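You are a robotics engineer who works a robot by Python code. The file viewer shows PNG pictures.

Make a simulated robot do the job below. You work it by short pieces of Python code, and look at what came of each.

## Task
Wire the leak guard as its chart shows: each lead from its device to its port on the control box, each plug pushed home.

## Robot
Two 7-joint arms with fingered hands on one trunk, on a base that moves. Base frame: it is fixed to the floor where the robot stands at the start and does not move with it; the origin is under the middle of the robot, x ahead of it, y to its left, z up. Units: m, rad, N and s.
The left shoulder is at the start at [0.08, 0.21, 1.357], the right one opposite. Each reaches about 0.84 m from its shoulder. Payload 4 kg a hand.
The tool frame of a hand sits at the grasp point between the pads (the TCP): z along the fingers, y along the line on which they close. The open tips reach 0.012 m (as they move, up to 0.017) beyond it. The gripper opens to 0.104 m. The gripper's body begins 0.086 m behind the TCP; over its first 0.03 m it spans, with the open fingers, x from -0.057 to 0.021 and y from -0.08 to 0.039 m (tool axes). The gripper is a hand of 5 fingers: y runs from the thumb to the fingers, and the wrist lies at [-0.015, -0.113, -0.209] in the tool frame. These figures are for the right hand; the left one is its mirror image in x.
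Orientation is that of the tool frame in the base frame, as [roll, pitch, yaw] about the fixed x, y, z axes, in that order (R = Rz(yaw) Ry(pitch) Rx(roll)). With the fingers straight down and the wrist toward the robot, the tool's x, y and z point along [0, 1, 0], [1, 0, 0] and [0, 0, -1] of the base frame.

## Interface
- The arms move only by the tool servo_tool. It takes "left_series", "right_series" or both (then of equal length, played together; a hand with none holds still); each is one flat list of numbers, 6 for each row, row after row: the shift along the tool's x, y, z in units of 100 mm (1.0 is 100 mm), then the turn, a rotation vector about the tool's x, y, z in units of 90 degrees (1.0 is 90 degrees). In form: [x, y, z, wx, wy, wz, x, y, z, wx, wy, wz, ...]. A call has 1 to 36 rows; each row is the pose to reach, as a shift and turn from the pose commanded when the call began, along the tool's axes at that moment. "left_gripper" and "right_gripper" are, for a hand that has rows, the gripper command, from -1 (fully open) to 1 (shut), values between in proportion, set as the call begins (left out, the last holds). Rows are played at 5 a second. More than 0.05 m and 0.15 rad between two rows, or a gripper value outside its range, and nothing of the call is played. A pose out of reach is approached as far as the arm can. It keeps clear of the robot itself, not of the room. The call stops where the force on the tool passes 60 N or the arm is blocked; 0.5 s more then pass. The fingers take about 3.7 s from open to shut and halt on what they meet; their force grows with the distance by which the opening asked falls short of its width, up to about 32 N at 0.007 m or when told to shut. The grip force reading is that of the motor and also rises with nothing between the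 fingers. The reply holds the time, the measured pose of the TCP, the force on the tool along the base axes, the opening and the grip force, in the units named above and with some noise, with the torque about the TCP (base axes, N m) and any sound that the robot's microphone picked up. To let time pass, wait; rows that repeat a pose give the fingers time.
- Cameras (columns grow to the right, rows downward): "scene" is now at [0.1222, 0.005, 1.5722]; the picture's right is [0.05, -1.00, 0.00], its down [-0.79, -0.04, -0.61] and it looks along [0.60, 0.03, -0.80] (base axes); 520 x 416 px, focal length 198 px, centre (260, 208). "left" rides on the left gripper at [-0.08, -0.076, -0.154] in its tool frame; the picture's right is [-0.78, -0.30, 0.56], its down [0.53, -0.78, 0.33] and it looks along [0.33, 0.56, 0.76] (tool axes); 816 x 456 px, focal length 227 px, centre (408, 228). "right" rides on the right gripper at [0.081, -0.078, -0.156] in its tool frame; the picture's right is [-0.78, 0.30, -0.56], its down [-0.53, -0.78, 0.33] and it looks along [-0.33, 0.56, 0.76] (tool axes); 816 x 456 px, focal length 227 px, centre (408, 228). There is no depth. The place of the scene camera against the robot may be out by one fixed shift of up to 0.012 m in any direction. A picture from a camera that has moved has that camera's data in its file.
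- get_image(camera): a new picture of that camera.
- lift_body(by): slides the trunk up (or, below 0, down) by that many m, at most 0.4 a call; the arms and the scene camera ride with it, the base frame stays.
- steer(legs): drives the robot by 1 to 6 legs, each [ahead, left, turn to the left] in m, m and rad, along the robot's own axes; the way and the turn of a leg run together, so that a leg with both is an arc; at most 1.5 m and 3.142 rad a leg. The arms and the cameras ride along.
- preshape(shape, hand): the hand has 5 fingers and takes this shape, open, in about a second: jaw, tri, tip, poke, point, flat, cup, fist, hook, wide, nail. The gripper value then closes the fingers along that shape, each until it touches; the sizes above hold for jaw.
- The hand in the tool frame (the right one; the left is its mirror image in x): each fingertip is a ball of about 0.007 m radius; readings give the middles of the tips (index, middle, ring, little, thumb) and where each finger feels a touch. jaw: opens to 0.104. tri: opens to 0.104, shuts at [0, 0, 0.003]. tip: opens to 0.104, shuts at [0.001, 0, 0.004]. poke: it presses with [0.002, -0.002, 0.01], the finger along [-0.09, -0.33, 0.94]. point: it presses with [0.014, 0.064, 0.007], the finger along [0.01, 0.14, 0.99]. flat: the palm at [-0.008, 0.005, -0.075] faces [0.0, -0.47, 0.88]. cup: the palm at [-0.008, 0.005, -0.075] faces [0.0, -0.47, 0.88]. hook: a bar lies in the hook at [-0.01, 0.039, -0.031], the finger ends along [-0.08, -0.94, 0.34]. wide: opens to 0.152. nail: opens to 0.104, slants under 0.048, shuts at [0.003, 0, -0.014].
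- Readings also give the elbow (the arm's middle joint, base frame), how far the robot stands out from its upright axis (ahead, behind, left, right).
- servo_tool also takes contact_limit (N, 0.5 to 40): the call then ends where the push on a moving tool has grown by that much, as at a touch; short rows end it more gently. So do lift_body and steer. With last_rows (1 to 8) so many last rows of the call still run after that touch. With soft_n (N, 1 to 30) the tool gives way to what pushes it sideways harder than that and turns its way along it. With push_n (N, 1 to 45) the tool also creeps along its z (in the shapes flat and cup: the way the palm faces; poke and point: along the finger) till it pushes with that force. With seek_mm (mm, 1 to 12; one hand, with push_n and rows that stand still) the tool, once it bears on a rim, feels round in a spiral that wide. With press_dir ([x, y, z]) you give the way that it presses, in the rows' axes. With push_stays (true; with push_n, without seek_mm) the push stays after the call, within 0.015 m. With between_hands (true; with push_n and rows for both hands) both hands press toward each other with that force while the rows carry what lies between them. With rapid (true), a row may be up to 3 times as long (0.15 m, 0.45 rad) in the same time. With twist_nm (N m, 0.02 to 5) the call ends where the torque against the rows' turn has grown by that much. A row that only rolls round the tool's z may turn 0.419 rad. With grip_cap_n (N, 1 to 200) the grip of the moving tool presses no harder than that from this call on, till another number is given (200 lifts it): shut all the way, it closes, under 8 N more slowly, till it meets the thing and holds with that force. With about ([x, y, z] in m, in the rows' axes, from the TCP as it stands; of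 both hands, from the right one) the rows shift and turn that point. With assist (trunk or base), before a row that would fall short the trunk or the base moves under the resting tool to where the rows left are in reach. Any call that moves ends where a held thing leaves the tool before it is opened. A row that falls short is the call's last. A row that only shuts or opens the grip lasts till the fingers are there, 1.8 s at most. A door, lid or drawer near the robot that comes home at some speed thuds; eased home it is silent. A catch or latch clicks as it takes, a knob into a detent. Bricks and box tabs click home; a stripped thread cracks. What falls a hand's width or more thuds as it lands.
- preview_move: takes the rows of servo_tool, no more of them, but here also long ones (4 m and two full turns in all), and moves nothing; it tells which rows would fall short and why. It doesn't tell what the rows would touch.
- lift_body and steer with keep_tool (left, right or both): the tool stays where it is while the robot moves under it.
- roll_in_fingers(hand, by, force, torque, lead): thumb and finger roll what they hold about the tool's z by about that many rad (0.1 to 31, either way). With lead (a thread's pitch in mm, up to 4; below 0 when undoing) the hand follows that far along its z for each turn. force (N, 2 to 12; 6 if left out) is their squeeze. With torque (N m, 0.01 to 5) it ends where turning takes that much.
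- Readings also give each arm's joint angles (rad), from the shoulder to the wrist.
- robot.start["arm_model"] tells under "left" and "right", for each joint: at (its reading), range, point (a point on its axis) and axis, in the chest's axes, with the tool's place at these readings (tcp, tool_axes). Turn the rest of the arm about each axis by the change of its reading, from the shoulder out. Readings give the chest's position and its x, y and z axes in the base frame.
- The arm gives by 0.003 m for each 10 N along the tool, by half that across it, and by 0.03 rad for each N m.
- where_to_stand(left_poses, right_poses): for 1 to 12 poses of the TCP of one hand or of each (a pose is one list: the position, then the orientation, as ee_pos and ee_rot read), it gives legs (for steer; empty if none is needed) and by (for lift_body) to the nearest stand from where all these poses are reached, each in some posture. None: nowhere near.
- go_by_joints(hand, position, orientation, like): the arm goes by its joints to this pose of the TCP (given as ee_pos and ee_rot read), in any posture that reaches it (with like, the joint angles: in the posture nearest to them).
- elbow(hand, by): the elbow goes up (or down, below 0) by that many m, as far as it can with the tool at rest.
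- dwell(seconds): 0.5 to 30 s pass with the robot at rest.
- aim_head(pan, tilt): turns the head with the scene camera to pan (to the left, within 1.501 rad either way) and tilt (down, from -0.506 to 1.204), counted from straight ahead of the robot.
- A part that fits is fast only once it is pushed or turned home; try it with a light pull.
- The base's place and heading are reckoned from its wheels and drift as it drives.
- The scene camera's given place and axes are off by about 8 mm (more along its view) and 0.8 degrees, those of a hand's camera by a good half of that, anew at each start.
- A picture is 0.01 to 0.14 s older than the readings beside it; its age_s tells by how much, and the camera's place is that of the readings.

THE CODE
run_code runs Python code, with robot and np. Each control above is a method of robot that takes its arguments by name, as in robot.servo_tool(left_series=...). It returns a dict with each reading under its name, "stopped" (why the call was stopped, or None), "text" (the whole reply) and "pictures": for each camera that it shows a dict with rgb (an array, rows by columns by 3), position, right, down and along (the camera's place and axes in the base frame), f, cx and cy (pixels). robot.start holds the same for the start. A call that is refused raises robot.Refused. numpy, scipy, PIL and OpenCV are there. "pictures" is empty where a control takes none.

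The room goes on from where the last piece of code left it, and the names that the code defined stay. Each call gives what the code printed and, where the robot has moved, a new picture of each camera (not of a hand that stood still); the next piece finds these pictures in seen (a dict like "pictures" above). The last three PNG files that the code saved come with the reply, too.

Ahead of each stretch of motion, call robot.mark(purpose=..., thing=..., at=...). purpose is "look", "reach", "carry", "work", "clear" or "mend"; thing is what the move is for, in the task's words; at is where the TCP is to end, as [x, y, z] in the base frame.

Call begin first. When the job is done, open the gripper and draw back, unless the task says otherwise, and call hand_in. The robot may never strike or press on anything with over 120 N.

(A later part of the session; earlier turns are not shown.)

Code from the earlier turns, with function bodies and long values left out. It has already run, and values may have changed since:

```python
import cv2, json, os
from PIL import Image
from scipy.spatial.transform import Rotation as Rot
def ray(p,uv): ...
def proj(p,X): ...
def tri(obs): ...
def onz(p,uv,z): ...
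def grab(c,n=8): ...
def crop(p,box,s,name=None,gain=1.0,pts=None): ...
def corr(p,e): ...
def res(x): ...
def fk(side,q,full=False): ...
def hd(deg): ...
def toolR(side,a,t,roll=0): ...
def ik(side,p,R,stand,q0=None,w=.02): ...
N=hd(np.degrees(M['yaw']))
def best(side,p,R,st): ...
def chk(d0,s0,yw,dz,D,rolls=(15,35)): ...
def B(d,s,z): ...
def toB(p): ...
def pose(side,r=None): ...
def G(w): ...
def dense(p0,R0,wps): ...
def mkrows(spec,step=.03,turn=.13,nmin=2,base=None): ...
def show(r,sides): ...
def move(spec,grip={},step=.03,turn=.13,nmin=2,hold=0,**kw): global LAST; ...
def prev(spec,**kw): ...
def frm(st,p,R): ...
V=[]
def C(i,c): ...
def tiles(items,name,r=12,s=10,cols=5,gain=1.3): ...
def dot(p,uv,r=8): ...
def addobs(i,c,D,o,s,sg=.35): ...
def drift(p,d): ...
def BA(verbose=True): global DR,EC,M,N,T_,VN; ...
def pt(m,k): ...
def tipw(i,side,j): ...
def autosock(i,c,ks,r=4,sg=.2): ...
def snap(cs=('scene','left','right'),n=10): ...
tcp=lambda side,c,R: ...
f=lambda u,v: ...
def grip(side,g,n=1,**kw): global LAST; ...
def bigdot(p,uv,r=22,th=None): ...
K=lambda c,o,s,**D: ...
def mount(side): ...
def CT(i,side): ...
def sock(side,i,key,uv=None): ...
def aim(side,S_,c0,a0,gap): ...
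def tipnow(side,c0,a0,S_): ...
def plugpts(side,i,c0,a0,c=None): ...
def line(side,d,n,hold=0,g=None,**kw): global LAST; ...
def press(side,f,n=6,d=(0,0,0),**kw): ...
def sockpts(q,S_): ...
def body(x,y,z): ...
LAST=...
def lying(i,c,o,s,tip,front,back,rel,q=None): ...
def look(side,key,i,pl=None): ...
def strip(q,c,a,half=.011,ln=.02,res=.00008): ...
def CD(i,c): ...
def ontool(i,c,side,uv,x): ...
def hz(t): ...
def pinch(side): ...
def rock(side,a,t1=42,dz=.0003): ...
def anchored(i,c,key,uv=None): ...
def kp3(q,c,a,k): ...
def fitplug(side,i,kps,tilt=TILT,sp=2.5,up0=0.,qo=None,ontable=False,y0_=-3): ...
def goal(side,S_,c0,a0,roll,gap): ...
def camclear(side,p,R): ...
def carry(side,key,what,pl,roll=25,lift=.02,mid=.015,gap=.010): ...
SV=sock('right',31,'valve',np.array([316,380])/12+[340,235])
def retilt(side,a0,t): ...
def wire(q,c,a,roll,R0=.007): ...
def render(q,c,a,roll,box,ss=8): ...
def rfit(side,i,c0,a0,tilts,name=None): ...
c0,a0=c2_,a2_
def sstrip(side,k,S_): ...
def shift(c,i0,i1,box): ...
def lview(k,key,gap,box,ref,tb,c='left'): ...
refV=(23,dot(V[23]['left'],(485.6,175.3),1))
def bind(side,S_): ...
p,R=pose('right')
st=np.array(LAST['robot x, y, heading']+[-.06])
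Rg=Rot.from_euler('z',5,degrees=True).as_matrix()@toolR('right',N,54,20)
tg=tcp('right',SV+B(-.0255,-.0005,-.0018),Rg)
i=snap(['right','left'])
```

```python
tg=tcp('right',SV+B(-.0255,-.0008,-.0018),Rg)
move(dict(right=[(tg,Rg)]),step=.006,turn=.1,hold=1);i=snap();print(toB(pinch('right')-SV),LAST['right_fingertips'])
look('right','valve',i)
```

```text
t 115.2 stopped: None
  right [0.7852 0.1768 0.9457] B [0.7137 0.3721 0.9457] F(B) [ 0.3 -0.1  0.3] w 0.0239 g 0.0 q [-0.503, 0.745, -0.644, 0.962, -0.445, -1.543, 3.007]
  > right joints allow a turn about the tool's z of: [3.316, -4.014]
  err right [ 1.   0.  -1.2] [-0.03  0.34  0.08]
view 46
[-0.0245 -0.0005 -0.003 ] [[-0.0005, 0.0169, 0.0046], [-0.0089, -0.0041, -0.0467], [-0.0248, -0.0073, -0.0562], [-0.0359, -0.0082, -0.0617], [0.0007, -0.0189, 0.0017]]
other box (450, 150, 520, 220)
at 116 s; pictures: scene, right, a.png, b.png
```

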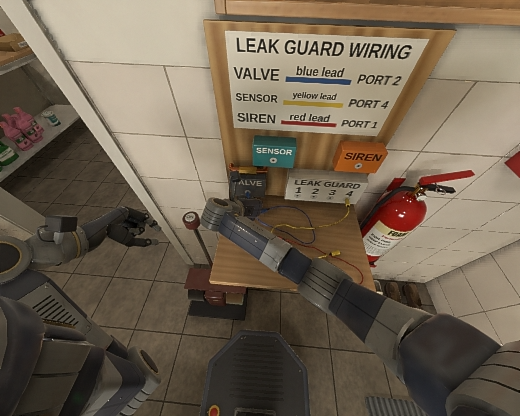

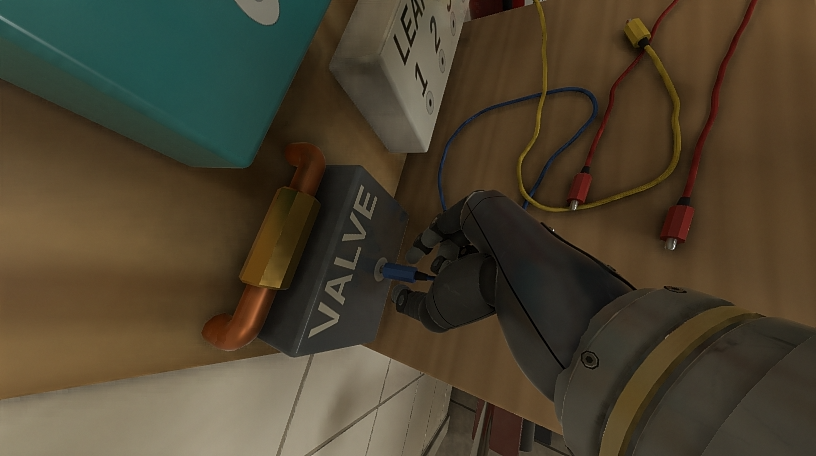

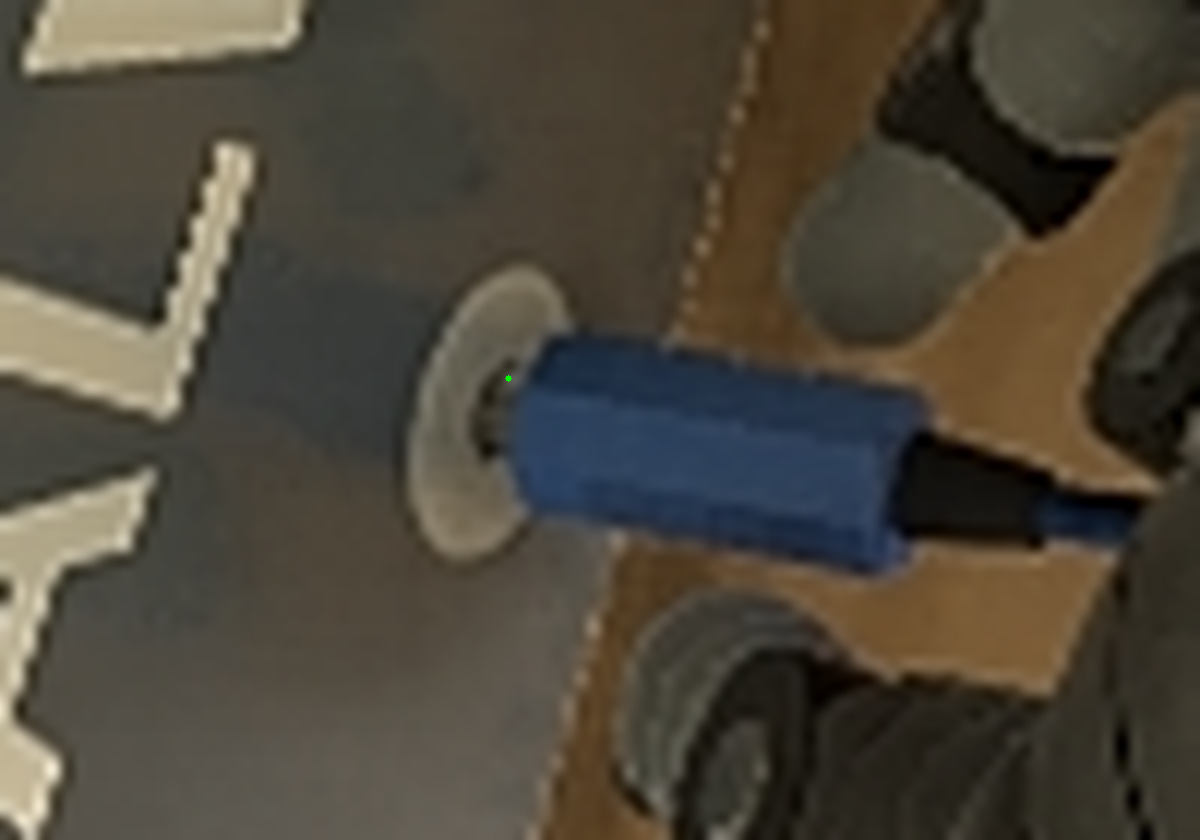

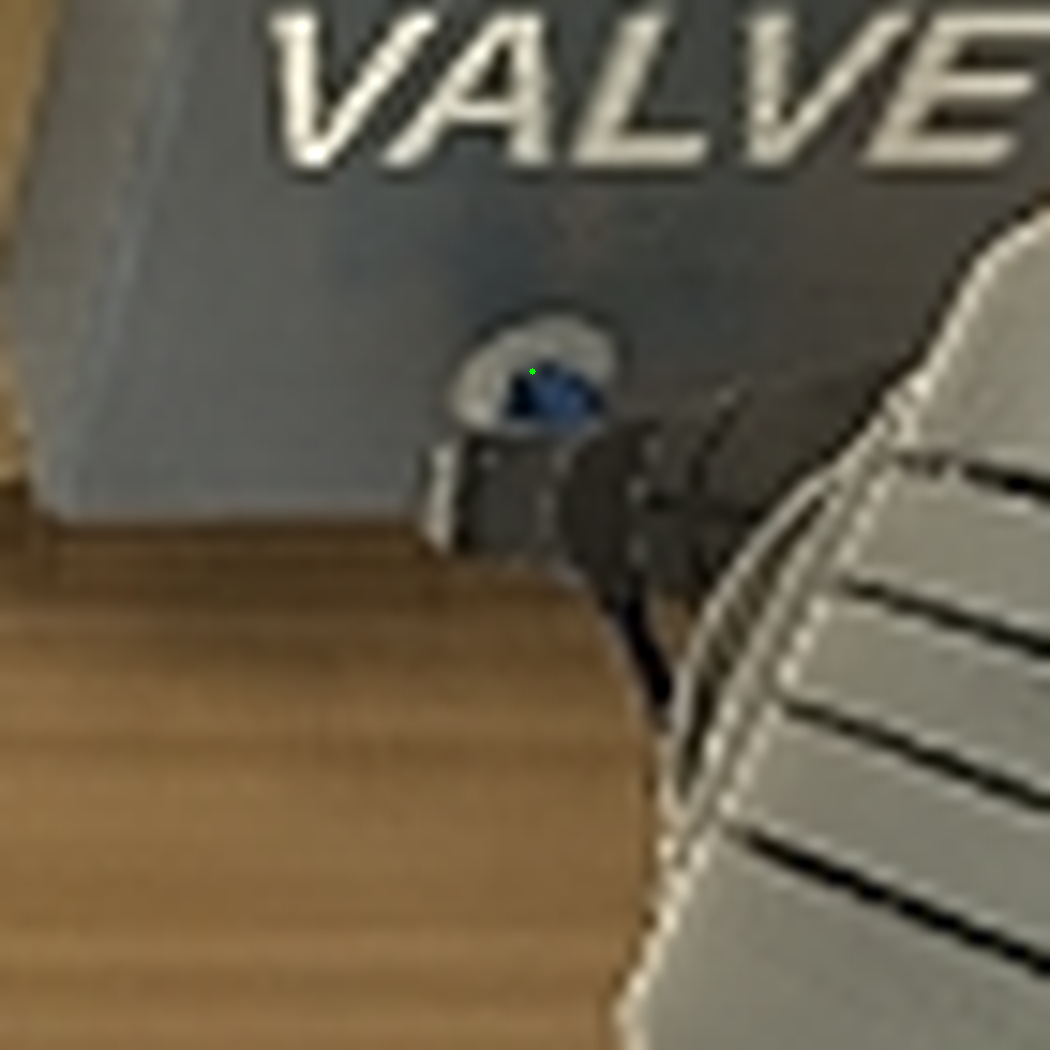

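```python
robot.mark(purpose='work',thing='blue lead plug into the valve',at=(pose('right')[0]+N*.0045).tolist())
line('right',B(0,0,.0006),1,hold=4,g=1,grip_cap_n=24);bind('right',SV)
if LAST['right_grip_force']>15:
    p,R=pose('right');line('right',B(0,.0013,.0014),2,hold=6,push_n=21,press_dir=(R.T@N).tolist());bind('right',SV)
i=snap();print(toB(pinch('right')-SV),LAST['right_fingertips'])
Image.fromarray(np.hstack([sstrip('right',k,SV) for k in (46,i)])).save('a.png')
```

```text
t 118.7 stopped: None
  right [0.7851 0.1766 0.946 ] B [0.7136 0.3719 0.946 ] F(B) [-0.5  0.4  0.6] w 0.0092 g 24.5 q [-0.501, 0.747, -0.642, 0.962, -0.443, -1.545, 3.005]
  > left_mean force: [-0.24, -0.06, -0.34]
  > right_mean force: [-0.28, -0.01, -0.27]
  > right_touch: [[0.0009, 0.0055, 0.0038], -, -, -, [0.0003, -0.0083, 0.0023]]
  > right joints allow a turn about the tool's z of: [3.316, -6.283]
  moment [ 0.0245 -0.0142 -0.02  ]
  moment about socket [ 0.023  0.003 -0.032]
t 120.5 stopped: None
  right [0.79   0.1739 0.9476] B [0.719  0.3706 0.9476] F(B) [-18.3  -3.5  -0.4] w 0.0092 g 24.1 q [-0.508, 0.771, -0.632, 0.918, -0.428, -1.529, 2.998]
  > left_mean force: [0.09, 0.05, -0.35]
  > right_mean force: [-17.29, 0.85, -0.26]
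  > right_touch: [[0.0009, 0.0071, 0.004], -, -, -, [-0.0044, -0.0061, 0.0017]]
  > right joints allow a turn about the tool's z of: [3.316, -4.014]
  moment [ 0.033   0.0708 -0.11  ]
  moment about socket [ 0.036  0.057 -0.118]
view 47
[-0.0191 -0.0021 -0.0011] [[0.0012, 0.01, 0.0033], [-0.0092, -0.0019, -0.0574], [-0.025, -0.0046, -0.0651], [-0.0371, -0.0062, -0.0699], [-0.005, -0.0104, 0.0012]]
at 121 s; pictures: scene, right, a.png
```

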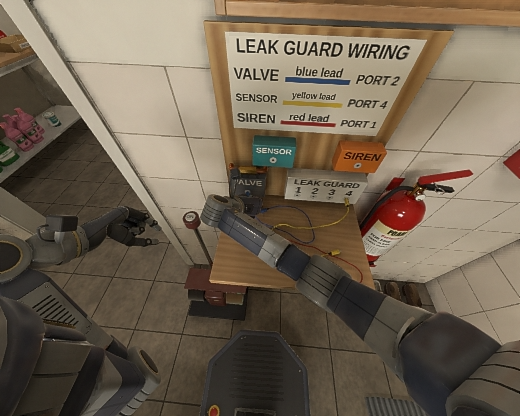

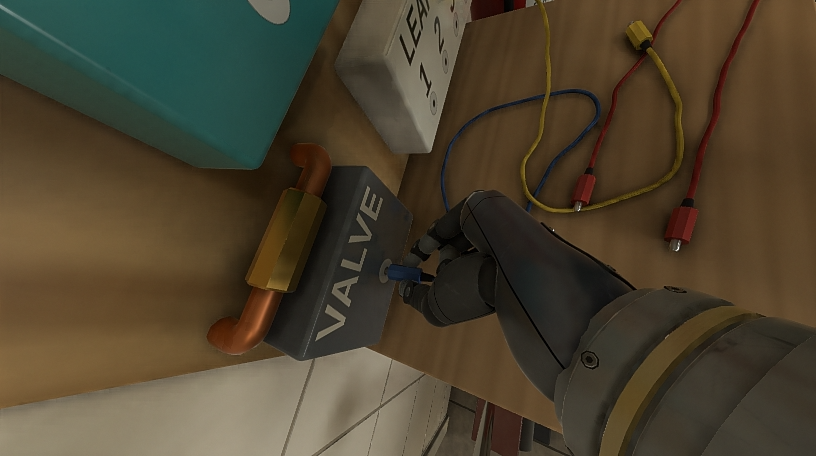

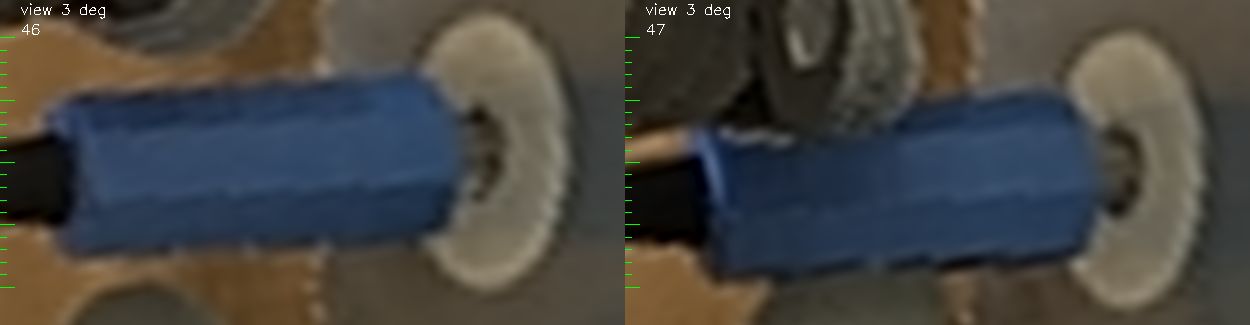

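```python
tg=tcp('right',SV+B(-.0405,-.0018,-.0022),Rg)
robot.mark(purpose='mend',thing='blue lead plug in the valve',at=tg.tolist())
line('right',B(-.013,-.001,0),3,hold=2,g=G(.019))
Rg=Rot.from_euler('z',-1,degrees=True).as_matrix()@toolR('right',N,50,20);tg=tcp('right',SV+B(-.0405,-.0018,-.0022),Rg)
move(dict(right=[(tg,Rg)]),step=.006,turn=.1,hold=1);i=snap();print(toB(pinch('right')-SV),LAST['right_fingertips'])
look('right','valve',i)
```

```text
t 122.0 stopped: None
  right [0.7884 0.1764 0.9494] B [0.7169 0.3726 0.9494] F(B) [ 0.2 -0.4  0. ] w 0.0185 g 0.0 q [-0.504, 0.752, -0.635, 0.956, -0.445, -1.541, 3.0]
  > left_mean force: [-0.46, -0.22, 0.09]
  > right_mean force: [-0.08, -0.03, 0.02]
  > right joints allow a turn about the tool's z of: [3.316, -4.014]
  moment [ 0.029   0.0077 -0.02  ]
t 123.2 stopped: None
  right [0.7671 0.1799 0.9452] B [0.6954 0.3705 0.9452] F(B) [ 0.5 -1.  -0.5] w 0.0193 g 0.1 q [-0.583, 0.75, -0.531, 0.944, -0.463, -1.632, 3.016]
  > right joints allow a turn about the tool's z of: [3.316, -6.283]
  err right [-2.3  0.  -1.4] [-0.01 -0.17  0.08]
view 48
[-0.0427 -0.0024 -0.0036] [[0.0007, 0.0162, 0.0041], [-0.0085, -0.003, -0.0473], [-0.0247, -0.008, -0.0548], [-0.0367, -0.0083, -0.062], [0.0002, -0.0172, 0.0025]]
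other box (450, 150, 520, 220)
at 123 s; pictures: scene, right, a.png, b.png
```

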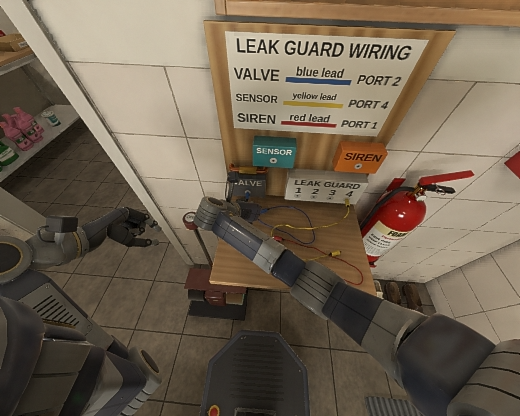

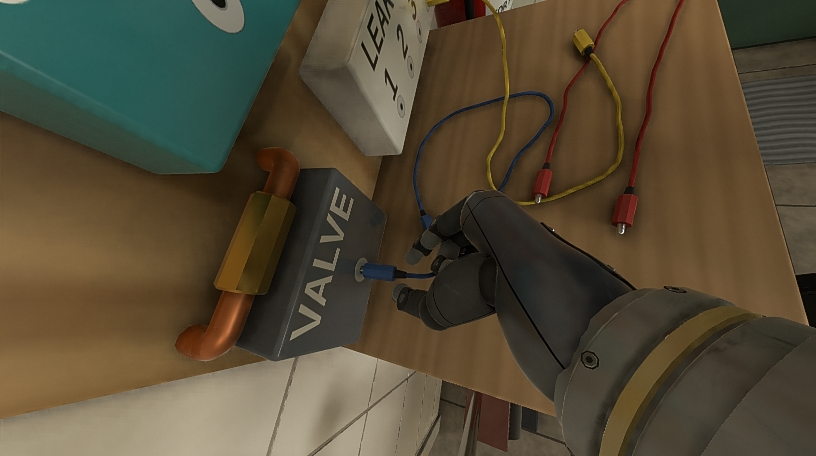

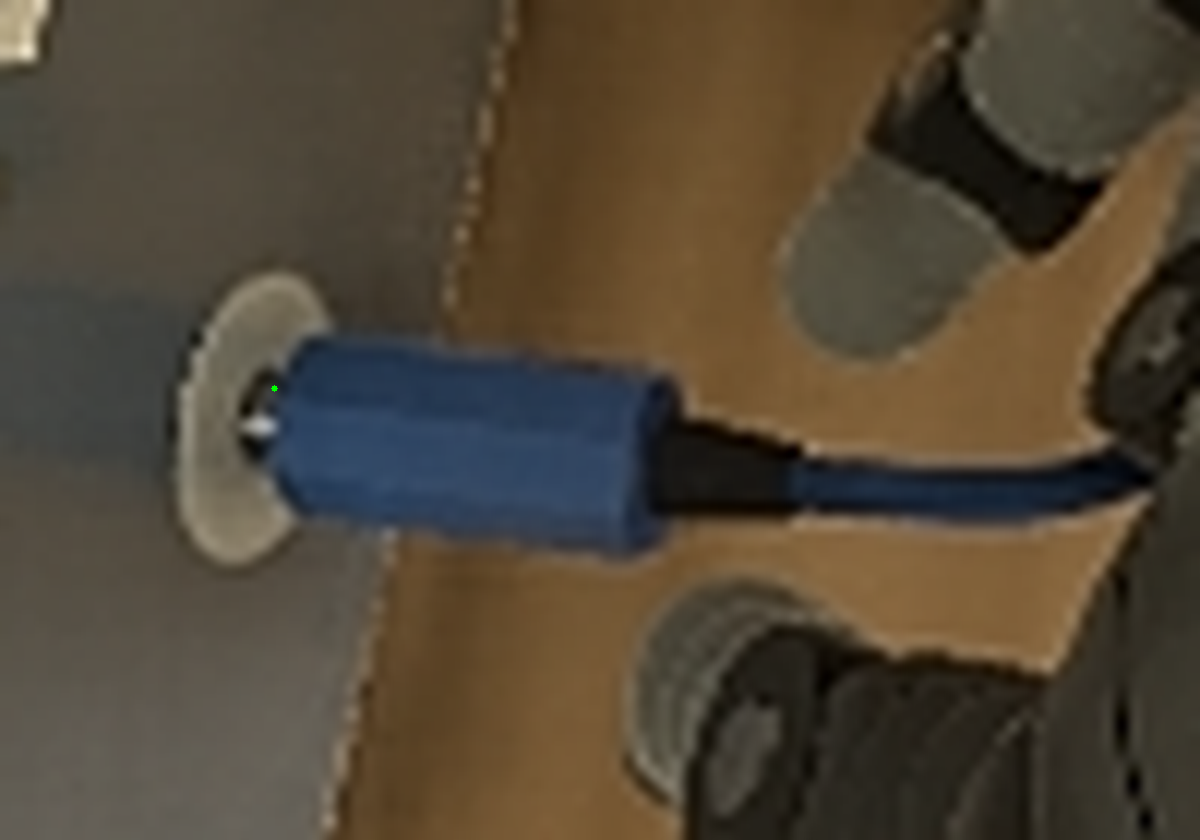

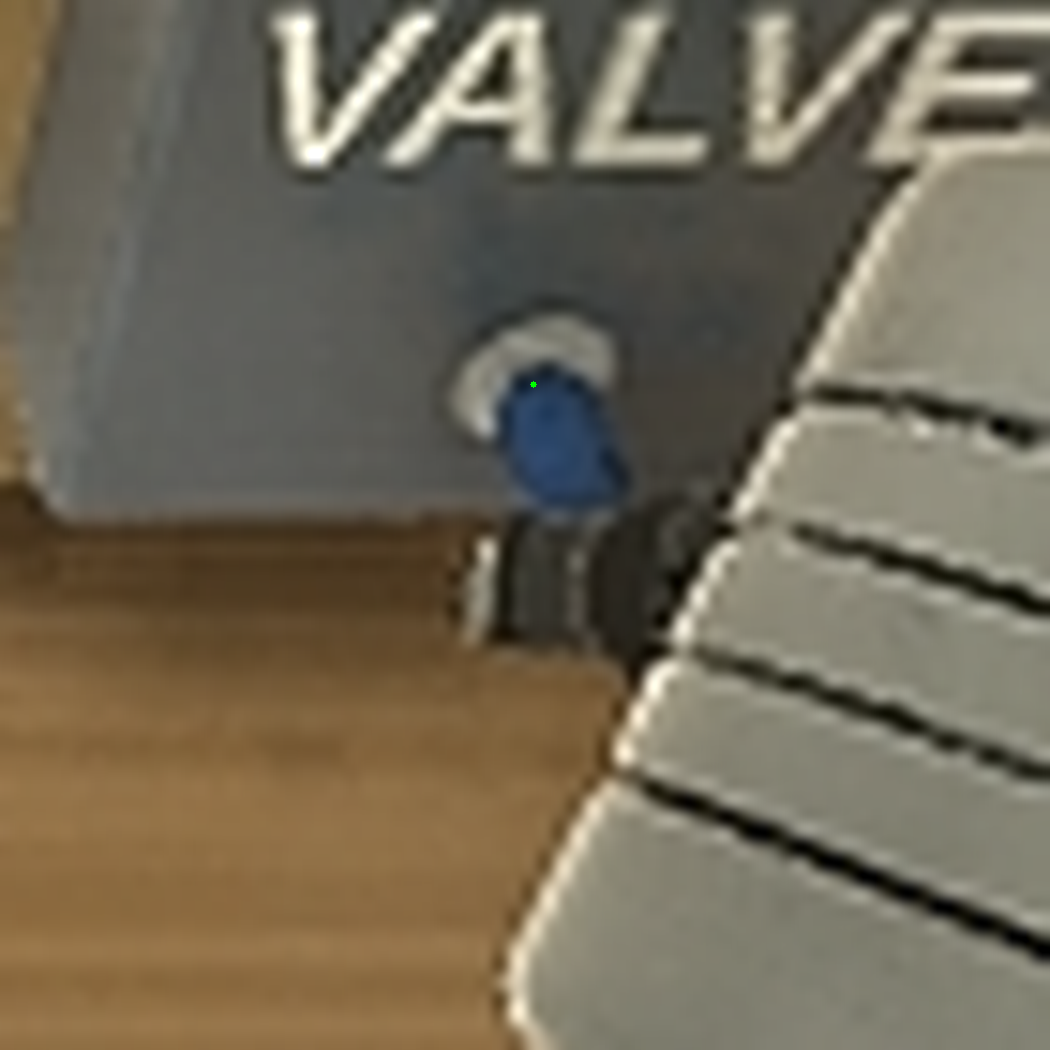

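```python
line('right',B(.002,.0005,.0015),2,hold=4,g=1,grip_cap_n=3);bind('right',SV)
i=snap();print(toB(pinch('right')-SV),LAST['right_fingertips'])
def sstrip(side,k,S_):
    q=CT(k,side);im=strip(q,S_-N*.024,N,half=.018,ln=.028,res=.0001);cv2.putText(im,str(k),(20,34),0,.5,(255,255,255),1);return im
Image.fromarray(np.hstack([sstrip('right',k,SV) for k in (48,i)])).save('a.png')
```

```text
t 124.6 stopped: None
  right [0.7698 0.1791 0.9482] B [0.6982 0.3704 0.9482] F(B) [-0.6 -0.6  0.9] w 0.0 g 3.4 q [-0.581, 0.759, -0.529, 0.937, -0.461, -1.63, 3.011]
  > left_mean force: [0.34, 0.0, -0.35]
  > right_mean force: [-0.9, 0.09, 0.45]
  > right_touch: [[0.0009, 0.0007, 0.0049], -, -, -, [-0.0004, -0.0042, 0.0052]]
  > right joints allow a turn about the tool's z of: [3.316, -6.283]
  moment [-0.0193 -0.0051 -0.03  ]
  moment about socket [-0.023  0.033 -0.009]
view 49
[-0.0399 -0.0024 -0.0006] [[0.001, 0.006, 0.0047], [-0.0078, -0.0025, -0.0505], [-0.0247, -0.0066, -0.0588], [-0.036, -0.0083, -0.065], [0.0, -0.0106, 0.0041]]
at 125 s; pictures: scene, right, a.png
```

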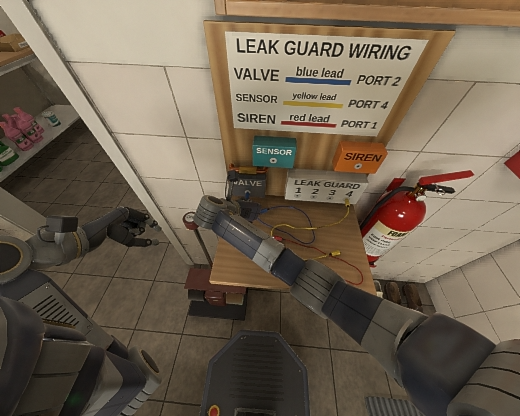

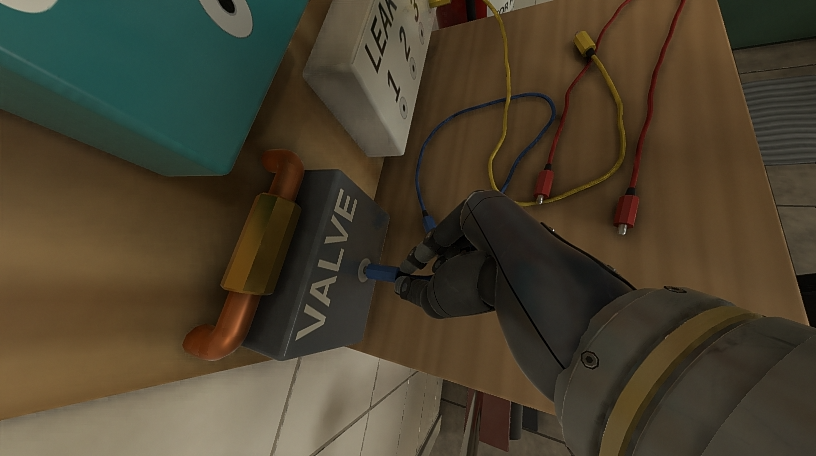

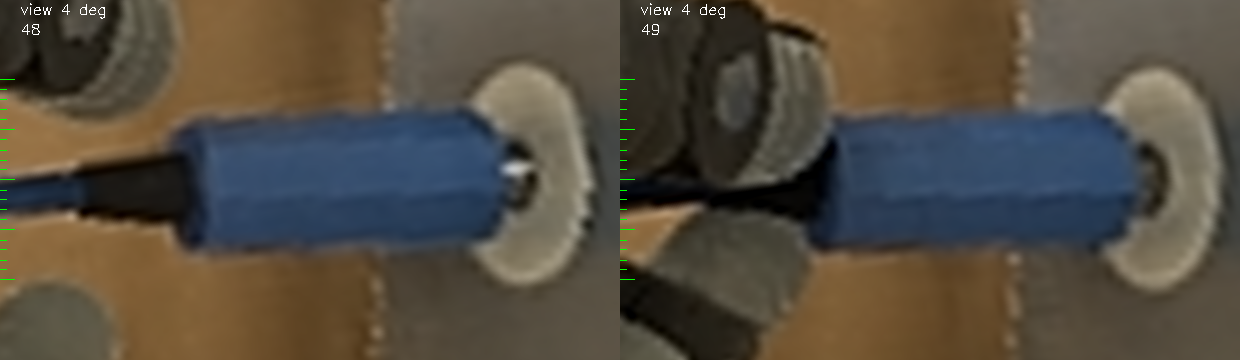

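```python
robot.mark(purpose='work',thing='blue lead plug into the valve',at=(pose('right')[0]+N*.006).tolist())
p,R=pose('right');line('right',B(0,.0016,.0006),2,hold=5,push_n=25,press_dir=(R.T@N).tolist(),grip_cap_n=6);bind('right',SV)
i=snap();print(toB(pinch('right')-SV),LAST['right_fingertips'])
Image.fromarray(np.hstack([sstrip('right',k,SV) for k in (49,i)])).save('a.png')
```

```text
t 126.2 stopped: None
  right [0.7736 0.1795 0.9468] B [0.7018 0.3718 0.9468] F(B) [-24.   -1.9   0.2] w 0.0 g 5.0 q [-0.586, 0.789, -0.52, 0.883, -0.445, -1.611, 3.005]
  > left_mean force: [-0.13, -0.12, -0.18]
  > right_mean force: [-19.86, 2.98, -0.4]
  > right_touch: [[0.0021, 0.0054, 0.0071], -, -, -, [-0.0029, -0.0037, 0.005]]
  > right joints allow a turn about the tool's z of: [3.316, -6.283]
  moment [-0.0191  0.1501 -0.12  ]
  moment about socket [-0.021  0.17  -0.127]
view 50
[-0.0363 -0.0011 -0.0021] [[0.0016, 0.0069, 0.0045], [-0.0077, -0.0021, -0.0569], [-0.0249, -0.0052, -0.0631], [-0.0352, -0.0067, -0.0695], [-0.0024, -0.0087, 0.0033]]
at 126 s; pictures: scene, right, left, a.png
```

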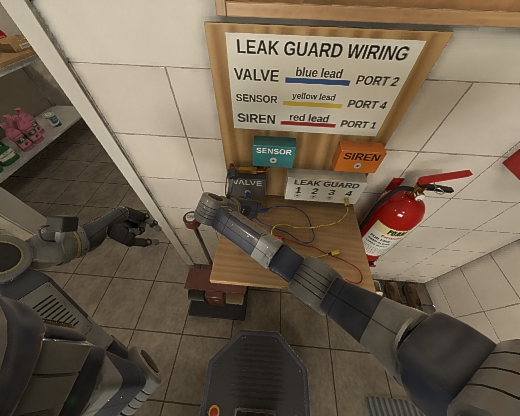

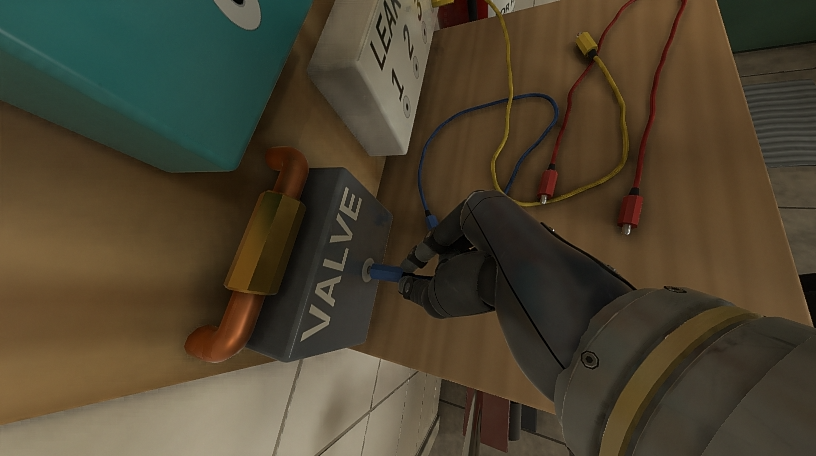

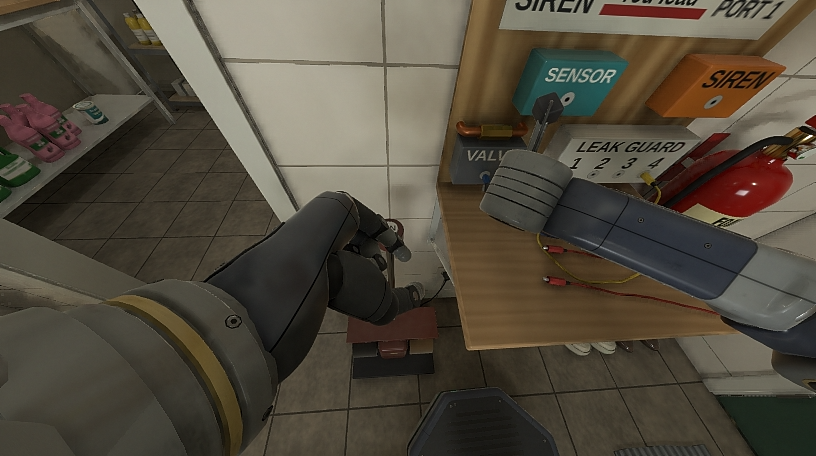

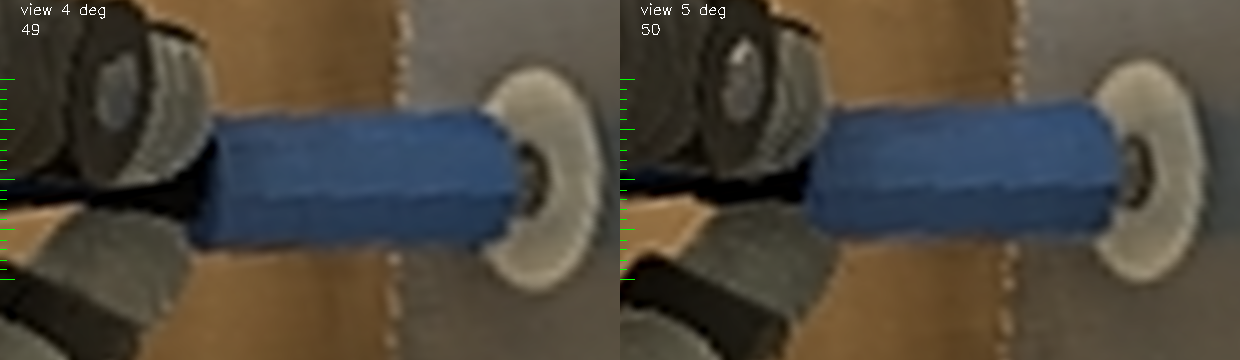

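```python
p,R=pose('right');line('right',B(0,.002,.003),5,hold=1,push_n=22,press_dir=(R.T@N).tolist());bind('right',SV)
i=snap();print(toB(pinch('right')-SV),LAST['right_fingertips'])
Image.fromarray(np.hstack([sstrip('right',k,SV) for k in (50,i)])).save('a.png')
```

```text
t 127.6 stopped: None
  right [0.7774 0.1786 0.9503] B [0.7057 0.3719 0.9503] F(B) [-17.3  -3.3   0. ] w 0.0 g 4.6 q [-0.59, 0.798, -0.517, 0.878, -0.445, -1.614, 3.004]
  > right_touch: [[0.0029, 0.0054, 0.008], -, -, -, [-0.0033, -0.0038, 0.0028]]
  > right joints allow a turn about the tool's z of: [3.316, -6.283]
  > heard: snap
  moment [-0.016   0.0992 -0.11  ]
  moment about socket [-0.006  0.047 -0.053]
view 51
[-0.0324 -0.001   0.0014] [[0.0012, 0.008, 0.005], [-0.0077, -0.0021, -0.0569], [-0.0249, -0.0052, -0.0631], [-0.0352, -0.0067, -0.0695], [-0.0024, -0.0087, 0.0033]]
at 128 s; pictures: scene, right, a.png
```

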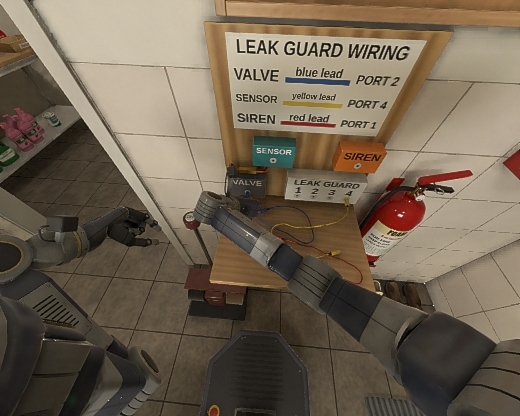

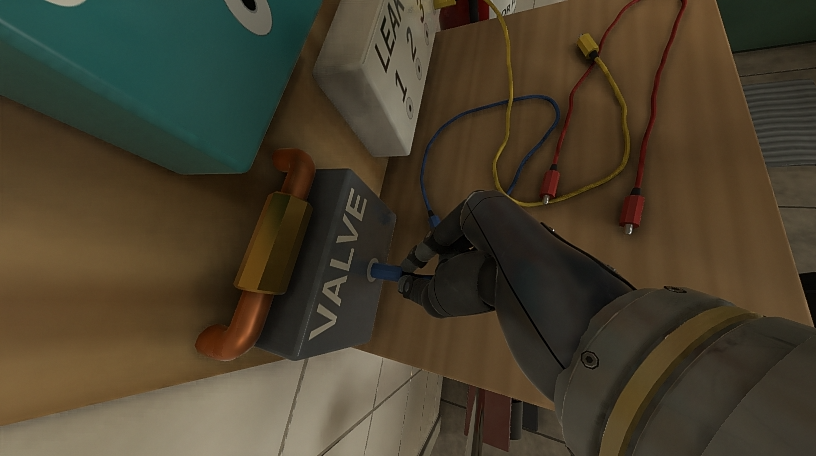

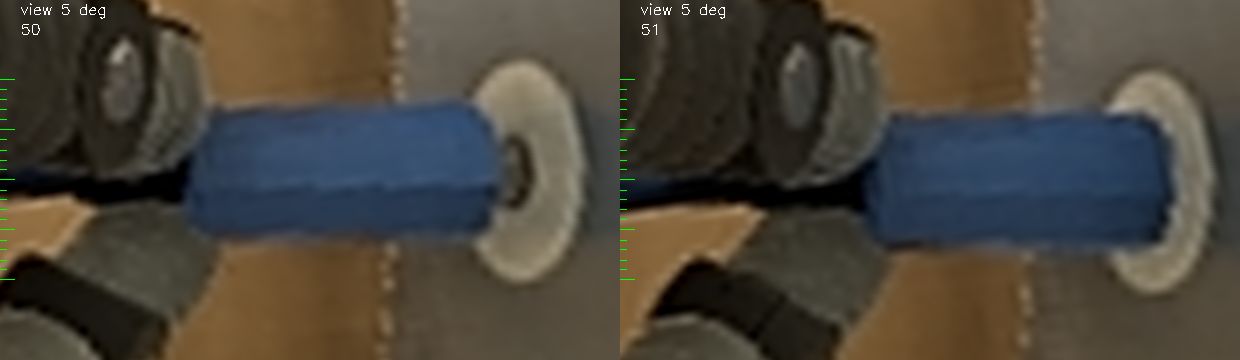

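```python
line('right',B(-.0135,-.001,0),4,hold=2);print(toB(np.array(LAST['right_mean force'])))
i=snap();print(toB(pinch('right')-SV),LAST['right_fingertips'])
Image.fromarray(np.hstack([sstrip('right',k,SV) for k in (51,i)])).save('a.png')
```

```text
t 128.9 stopped: None
  right [0.7747 0.1802 0.9496] B [0.7026 0.3727 0.9496] F(B) [ 3.5 -0.6  0.2] w 0.0 g 6.1 q [-0.588, 0.775, -0.52, 0.923, -0.463, -1.628, 3.007]
  > left_mean force: [-0.17, -0.08, -0.2]
  > right_mean force: [2.38, -1.77, -0.35]
  > right_touch: [[0.0004, 0.0023, 0.0063], -, -, -, [-0.0008, -0.0053, 0.0057]]
  > right joints allow a turn about the tool's z of: [3.316, -6.283]
  moment [-0.0464  0.0187 -0.01  ]
[ 2.7542 -1.1009 -0.35  ]
view 52
[-0.0354 -0.0001  0.0008] [[0.0006, 0.0064, 0.0051], [-0.0083, -0.002, -0.0586], [-0.0263, -0.0044, -0.0656], [-0.0373, -0.005, -0.0698], [-0.0012, -0.01, 0.0043]]
at 129 s; pictures: scene, a.png
```

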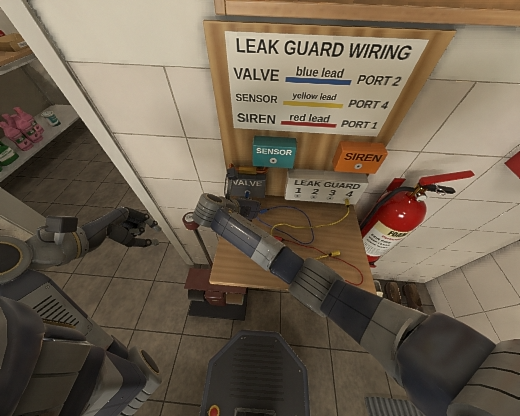

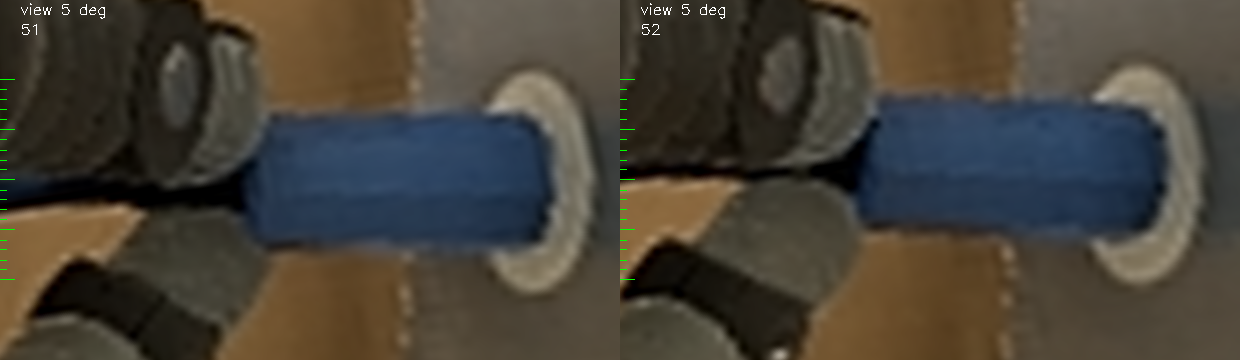

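```python
import inspect
print(pose('right'), toB(pose('right')[0]))
print(LAST['text'])
```

```text
(array([0.7747, 0.1802, 0.9496]), array([[ 0.5426, -0.2562,  0.8   ],
       [-0.429 , -0.9033,  0.0016],
       [ 0.7222, -0.344 , -0.6   ]])) [0.7026 0.3727 0.9496]
clock: 128.9
left_ee_pos: [0.5947, 0.4212, 1.079]
left_ee_rot: [-3.134, 0.669, 1.566]
left_force: [0.2, -0.3, -0.3]
left_mean force: [-0.17, -0.08, -0.2]
left_moment: [0.01, 0.02, 0.02]
left_width: 0.0212
left_grip_force: 0.0
left_shape: tip
left_fingertips: [[-0.0003, 0.0178, 0.004], [0.0094, -0.0038, -0.0468], [0.0248, -0.0063, -0.0547], [0.0364, -0.0088, -0.061], [-0.0008, -0.0184, 0.0035]]
left_joint angles: [1.557, 0.178, -0.641, 2.262, 1.058, -1.885, 0.175]
left_elbow: [0.3225, 0.4672, 1.001]
right_ee_pos: [0.7747, 0.1802, 0.9496]
right_ee_rot: [-2.621, -0.807, -0.669]
right_force: [3.2, -1.5, 0.2]
right_mean force: [2.38, -1.77, -0.35]
right_moment: [-0.04, 0.03, -0.01]
right_width: 0.0
right_grip_force: 6.1
right_shape: tip
right_fingertips: [[0.0006, 0.0064, 0.0051], [-0.0083, -0.002, -0.0586], [-0.0263, -0.0044, -0.0656], [-0.0373, -0.005, -0.0698], [-0.0012, -0.01, 0.0043]]
right_touch: [[0.0004, 0.0023, 0.0063], -, -, -, [-0.0008, -0.0053, 0.0057]]
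right_joint angles: [-0.588, 0.775, -0.52, 0.923, -0.463, -1.628, 3.007]
right_elbow: [0.4151, 0.0785, 1.0714]
right joints allow a turn about the tool's z of: [3.316, -6.283]
trunk travel left (down, up): [-0.673, 0.167]
robot x, y, heading: [0.1957, 0.242, -0.232]
stands out: [0.591, 0.27, 0.439, 0.298]
chest position: [0.2004, 0.2384, 1.2981]
chest axes: [[0.9729, -0.2314, -0.0025], [0.2314, 0.9729, -0.001], [0.0027, 0.0003, 1.0]]
head pan, tilt: [0.052, 0.918]
at 129 s; pictures: none, as the robot has not moved
```

```python
i=snap();print(i)
from PIL import Image
for c,n in (('left','a.png'),('right','b.png'),('scene','c.png')):
    im=V[i][c]['rgb'];h,w=im.shape[:2]
    crop(V[i][c],(0,0,w,h),2,n,1.3)
```

```text
view 53
53
at 129 s; pictures: a.png, b.png, c.png
```

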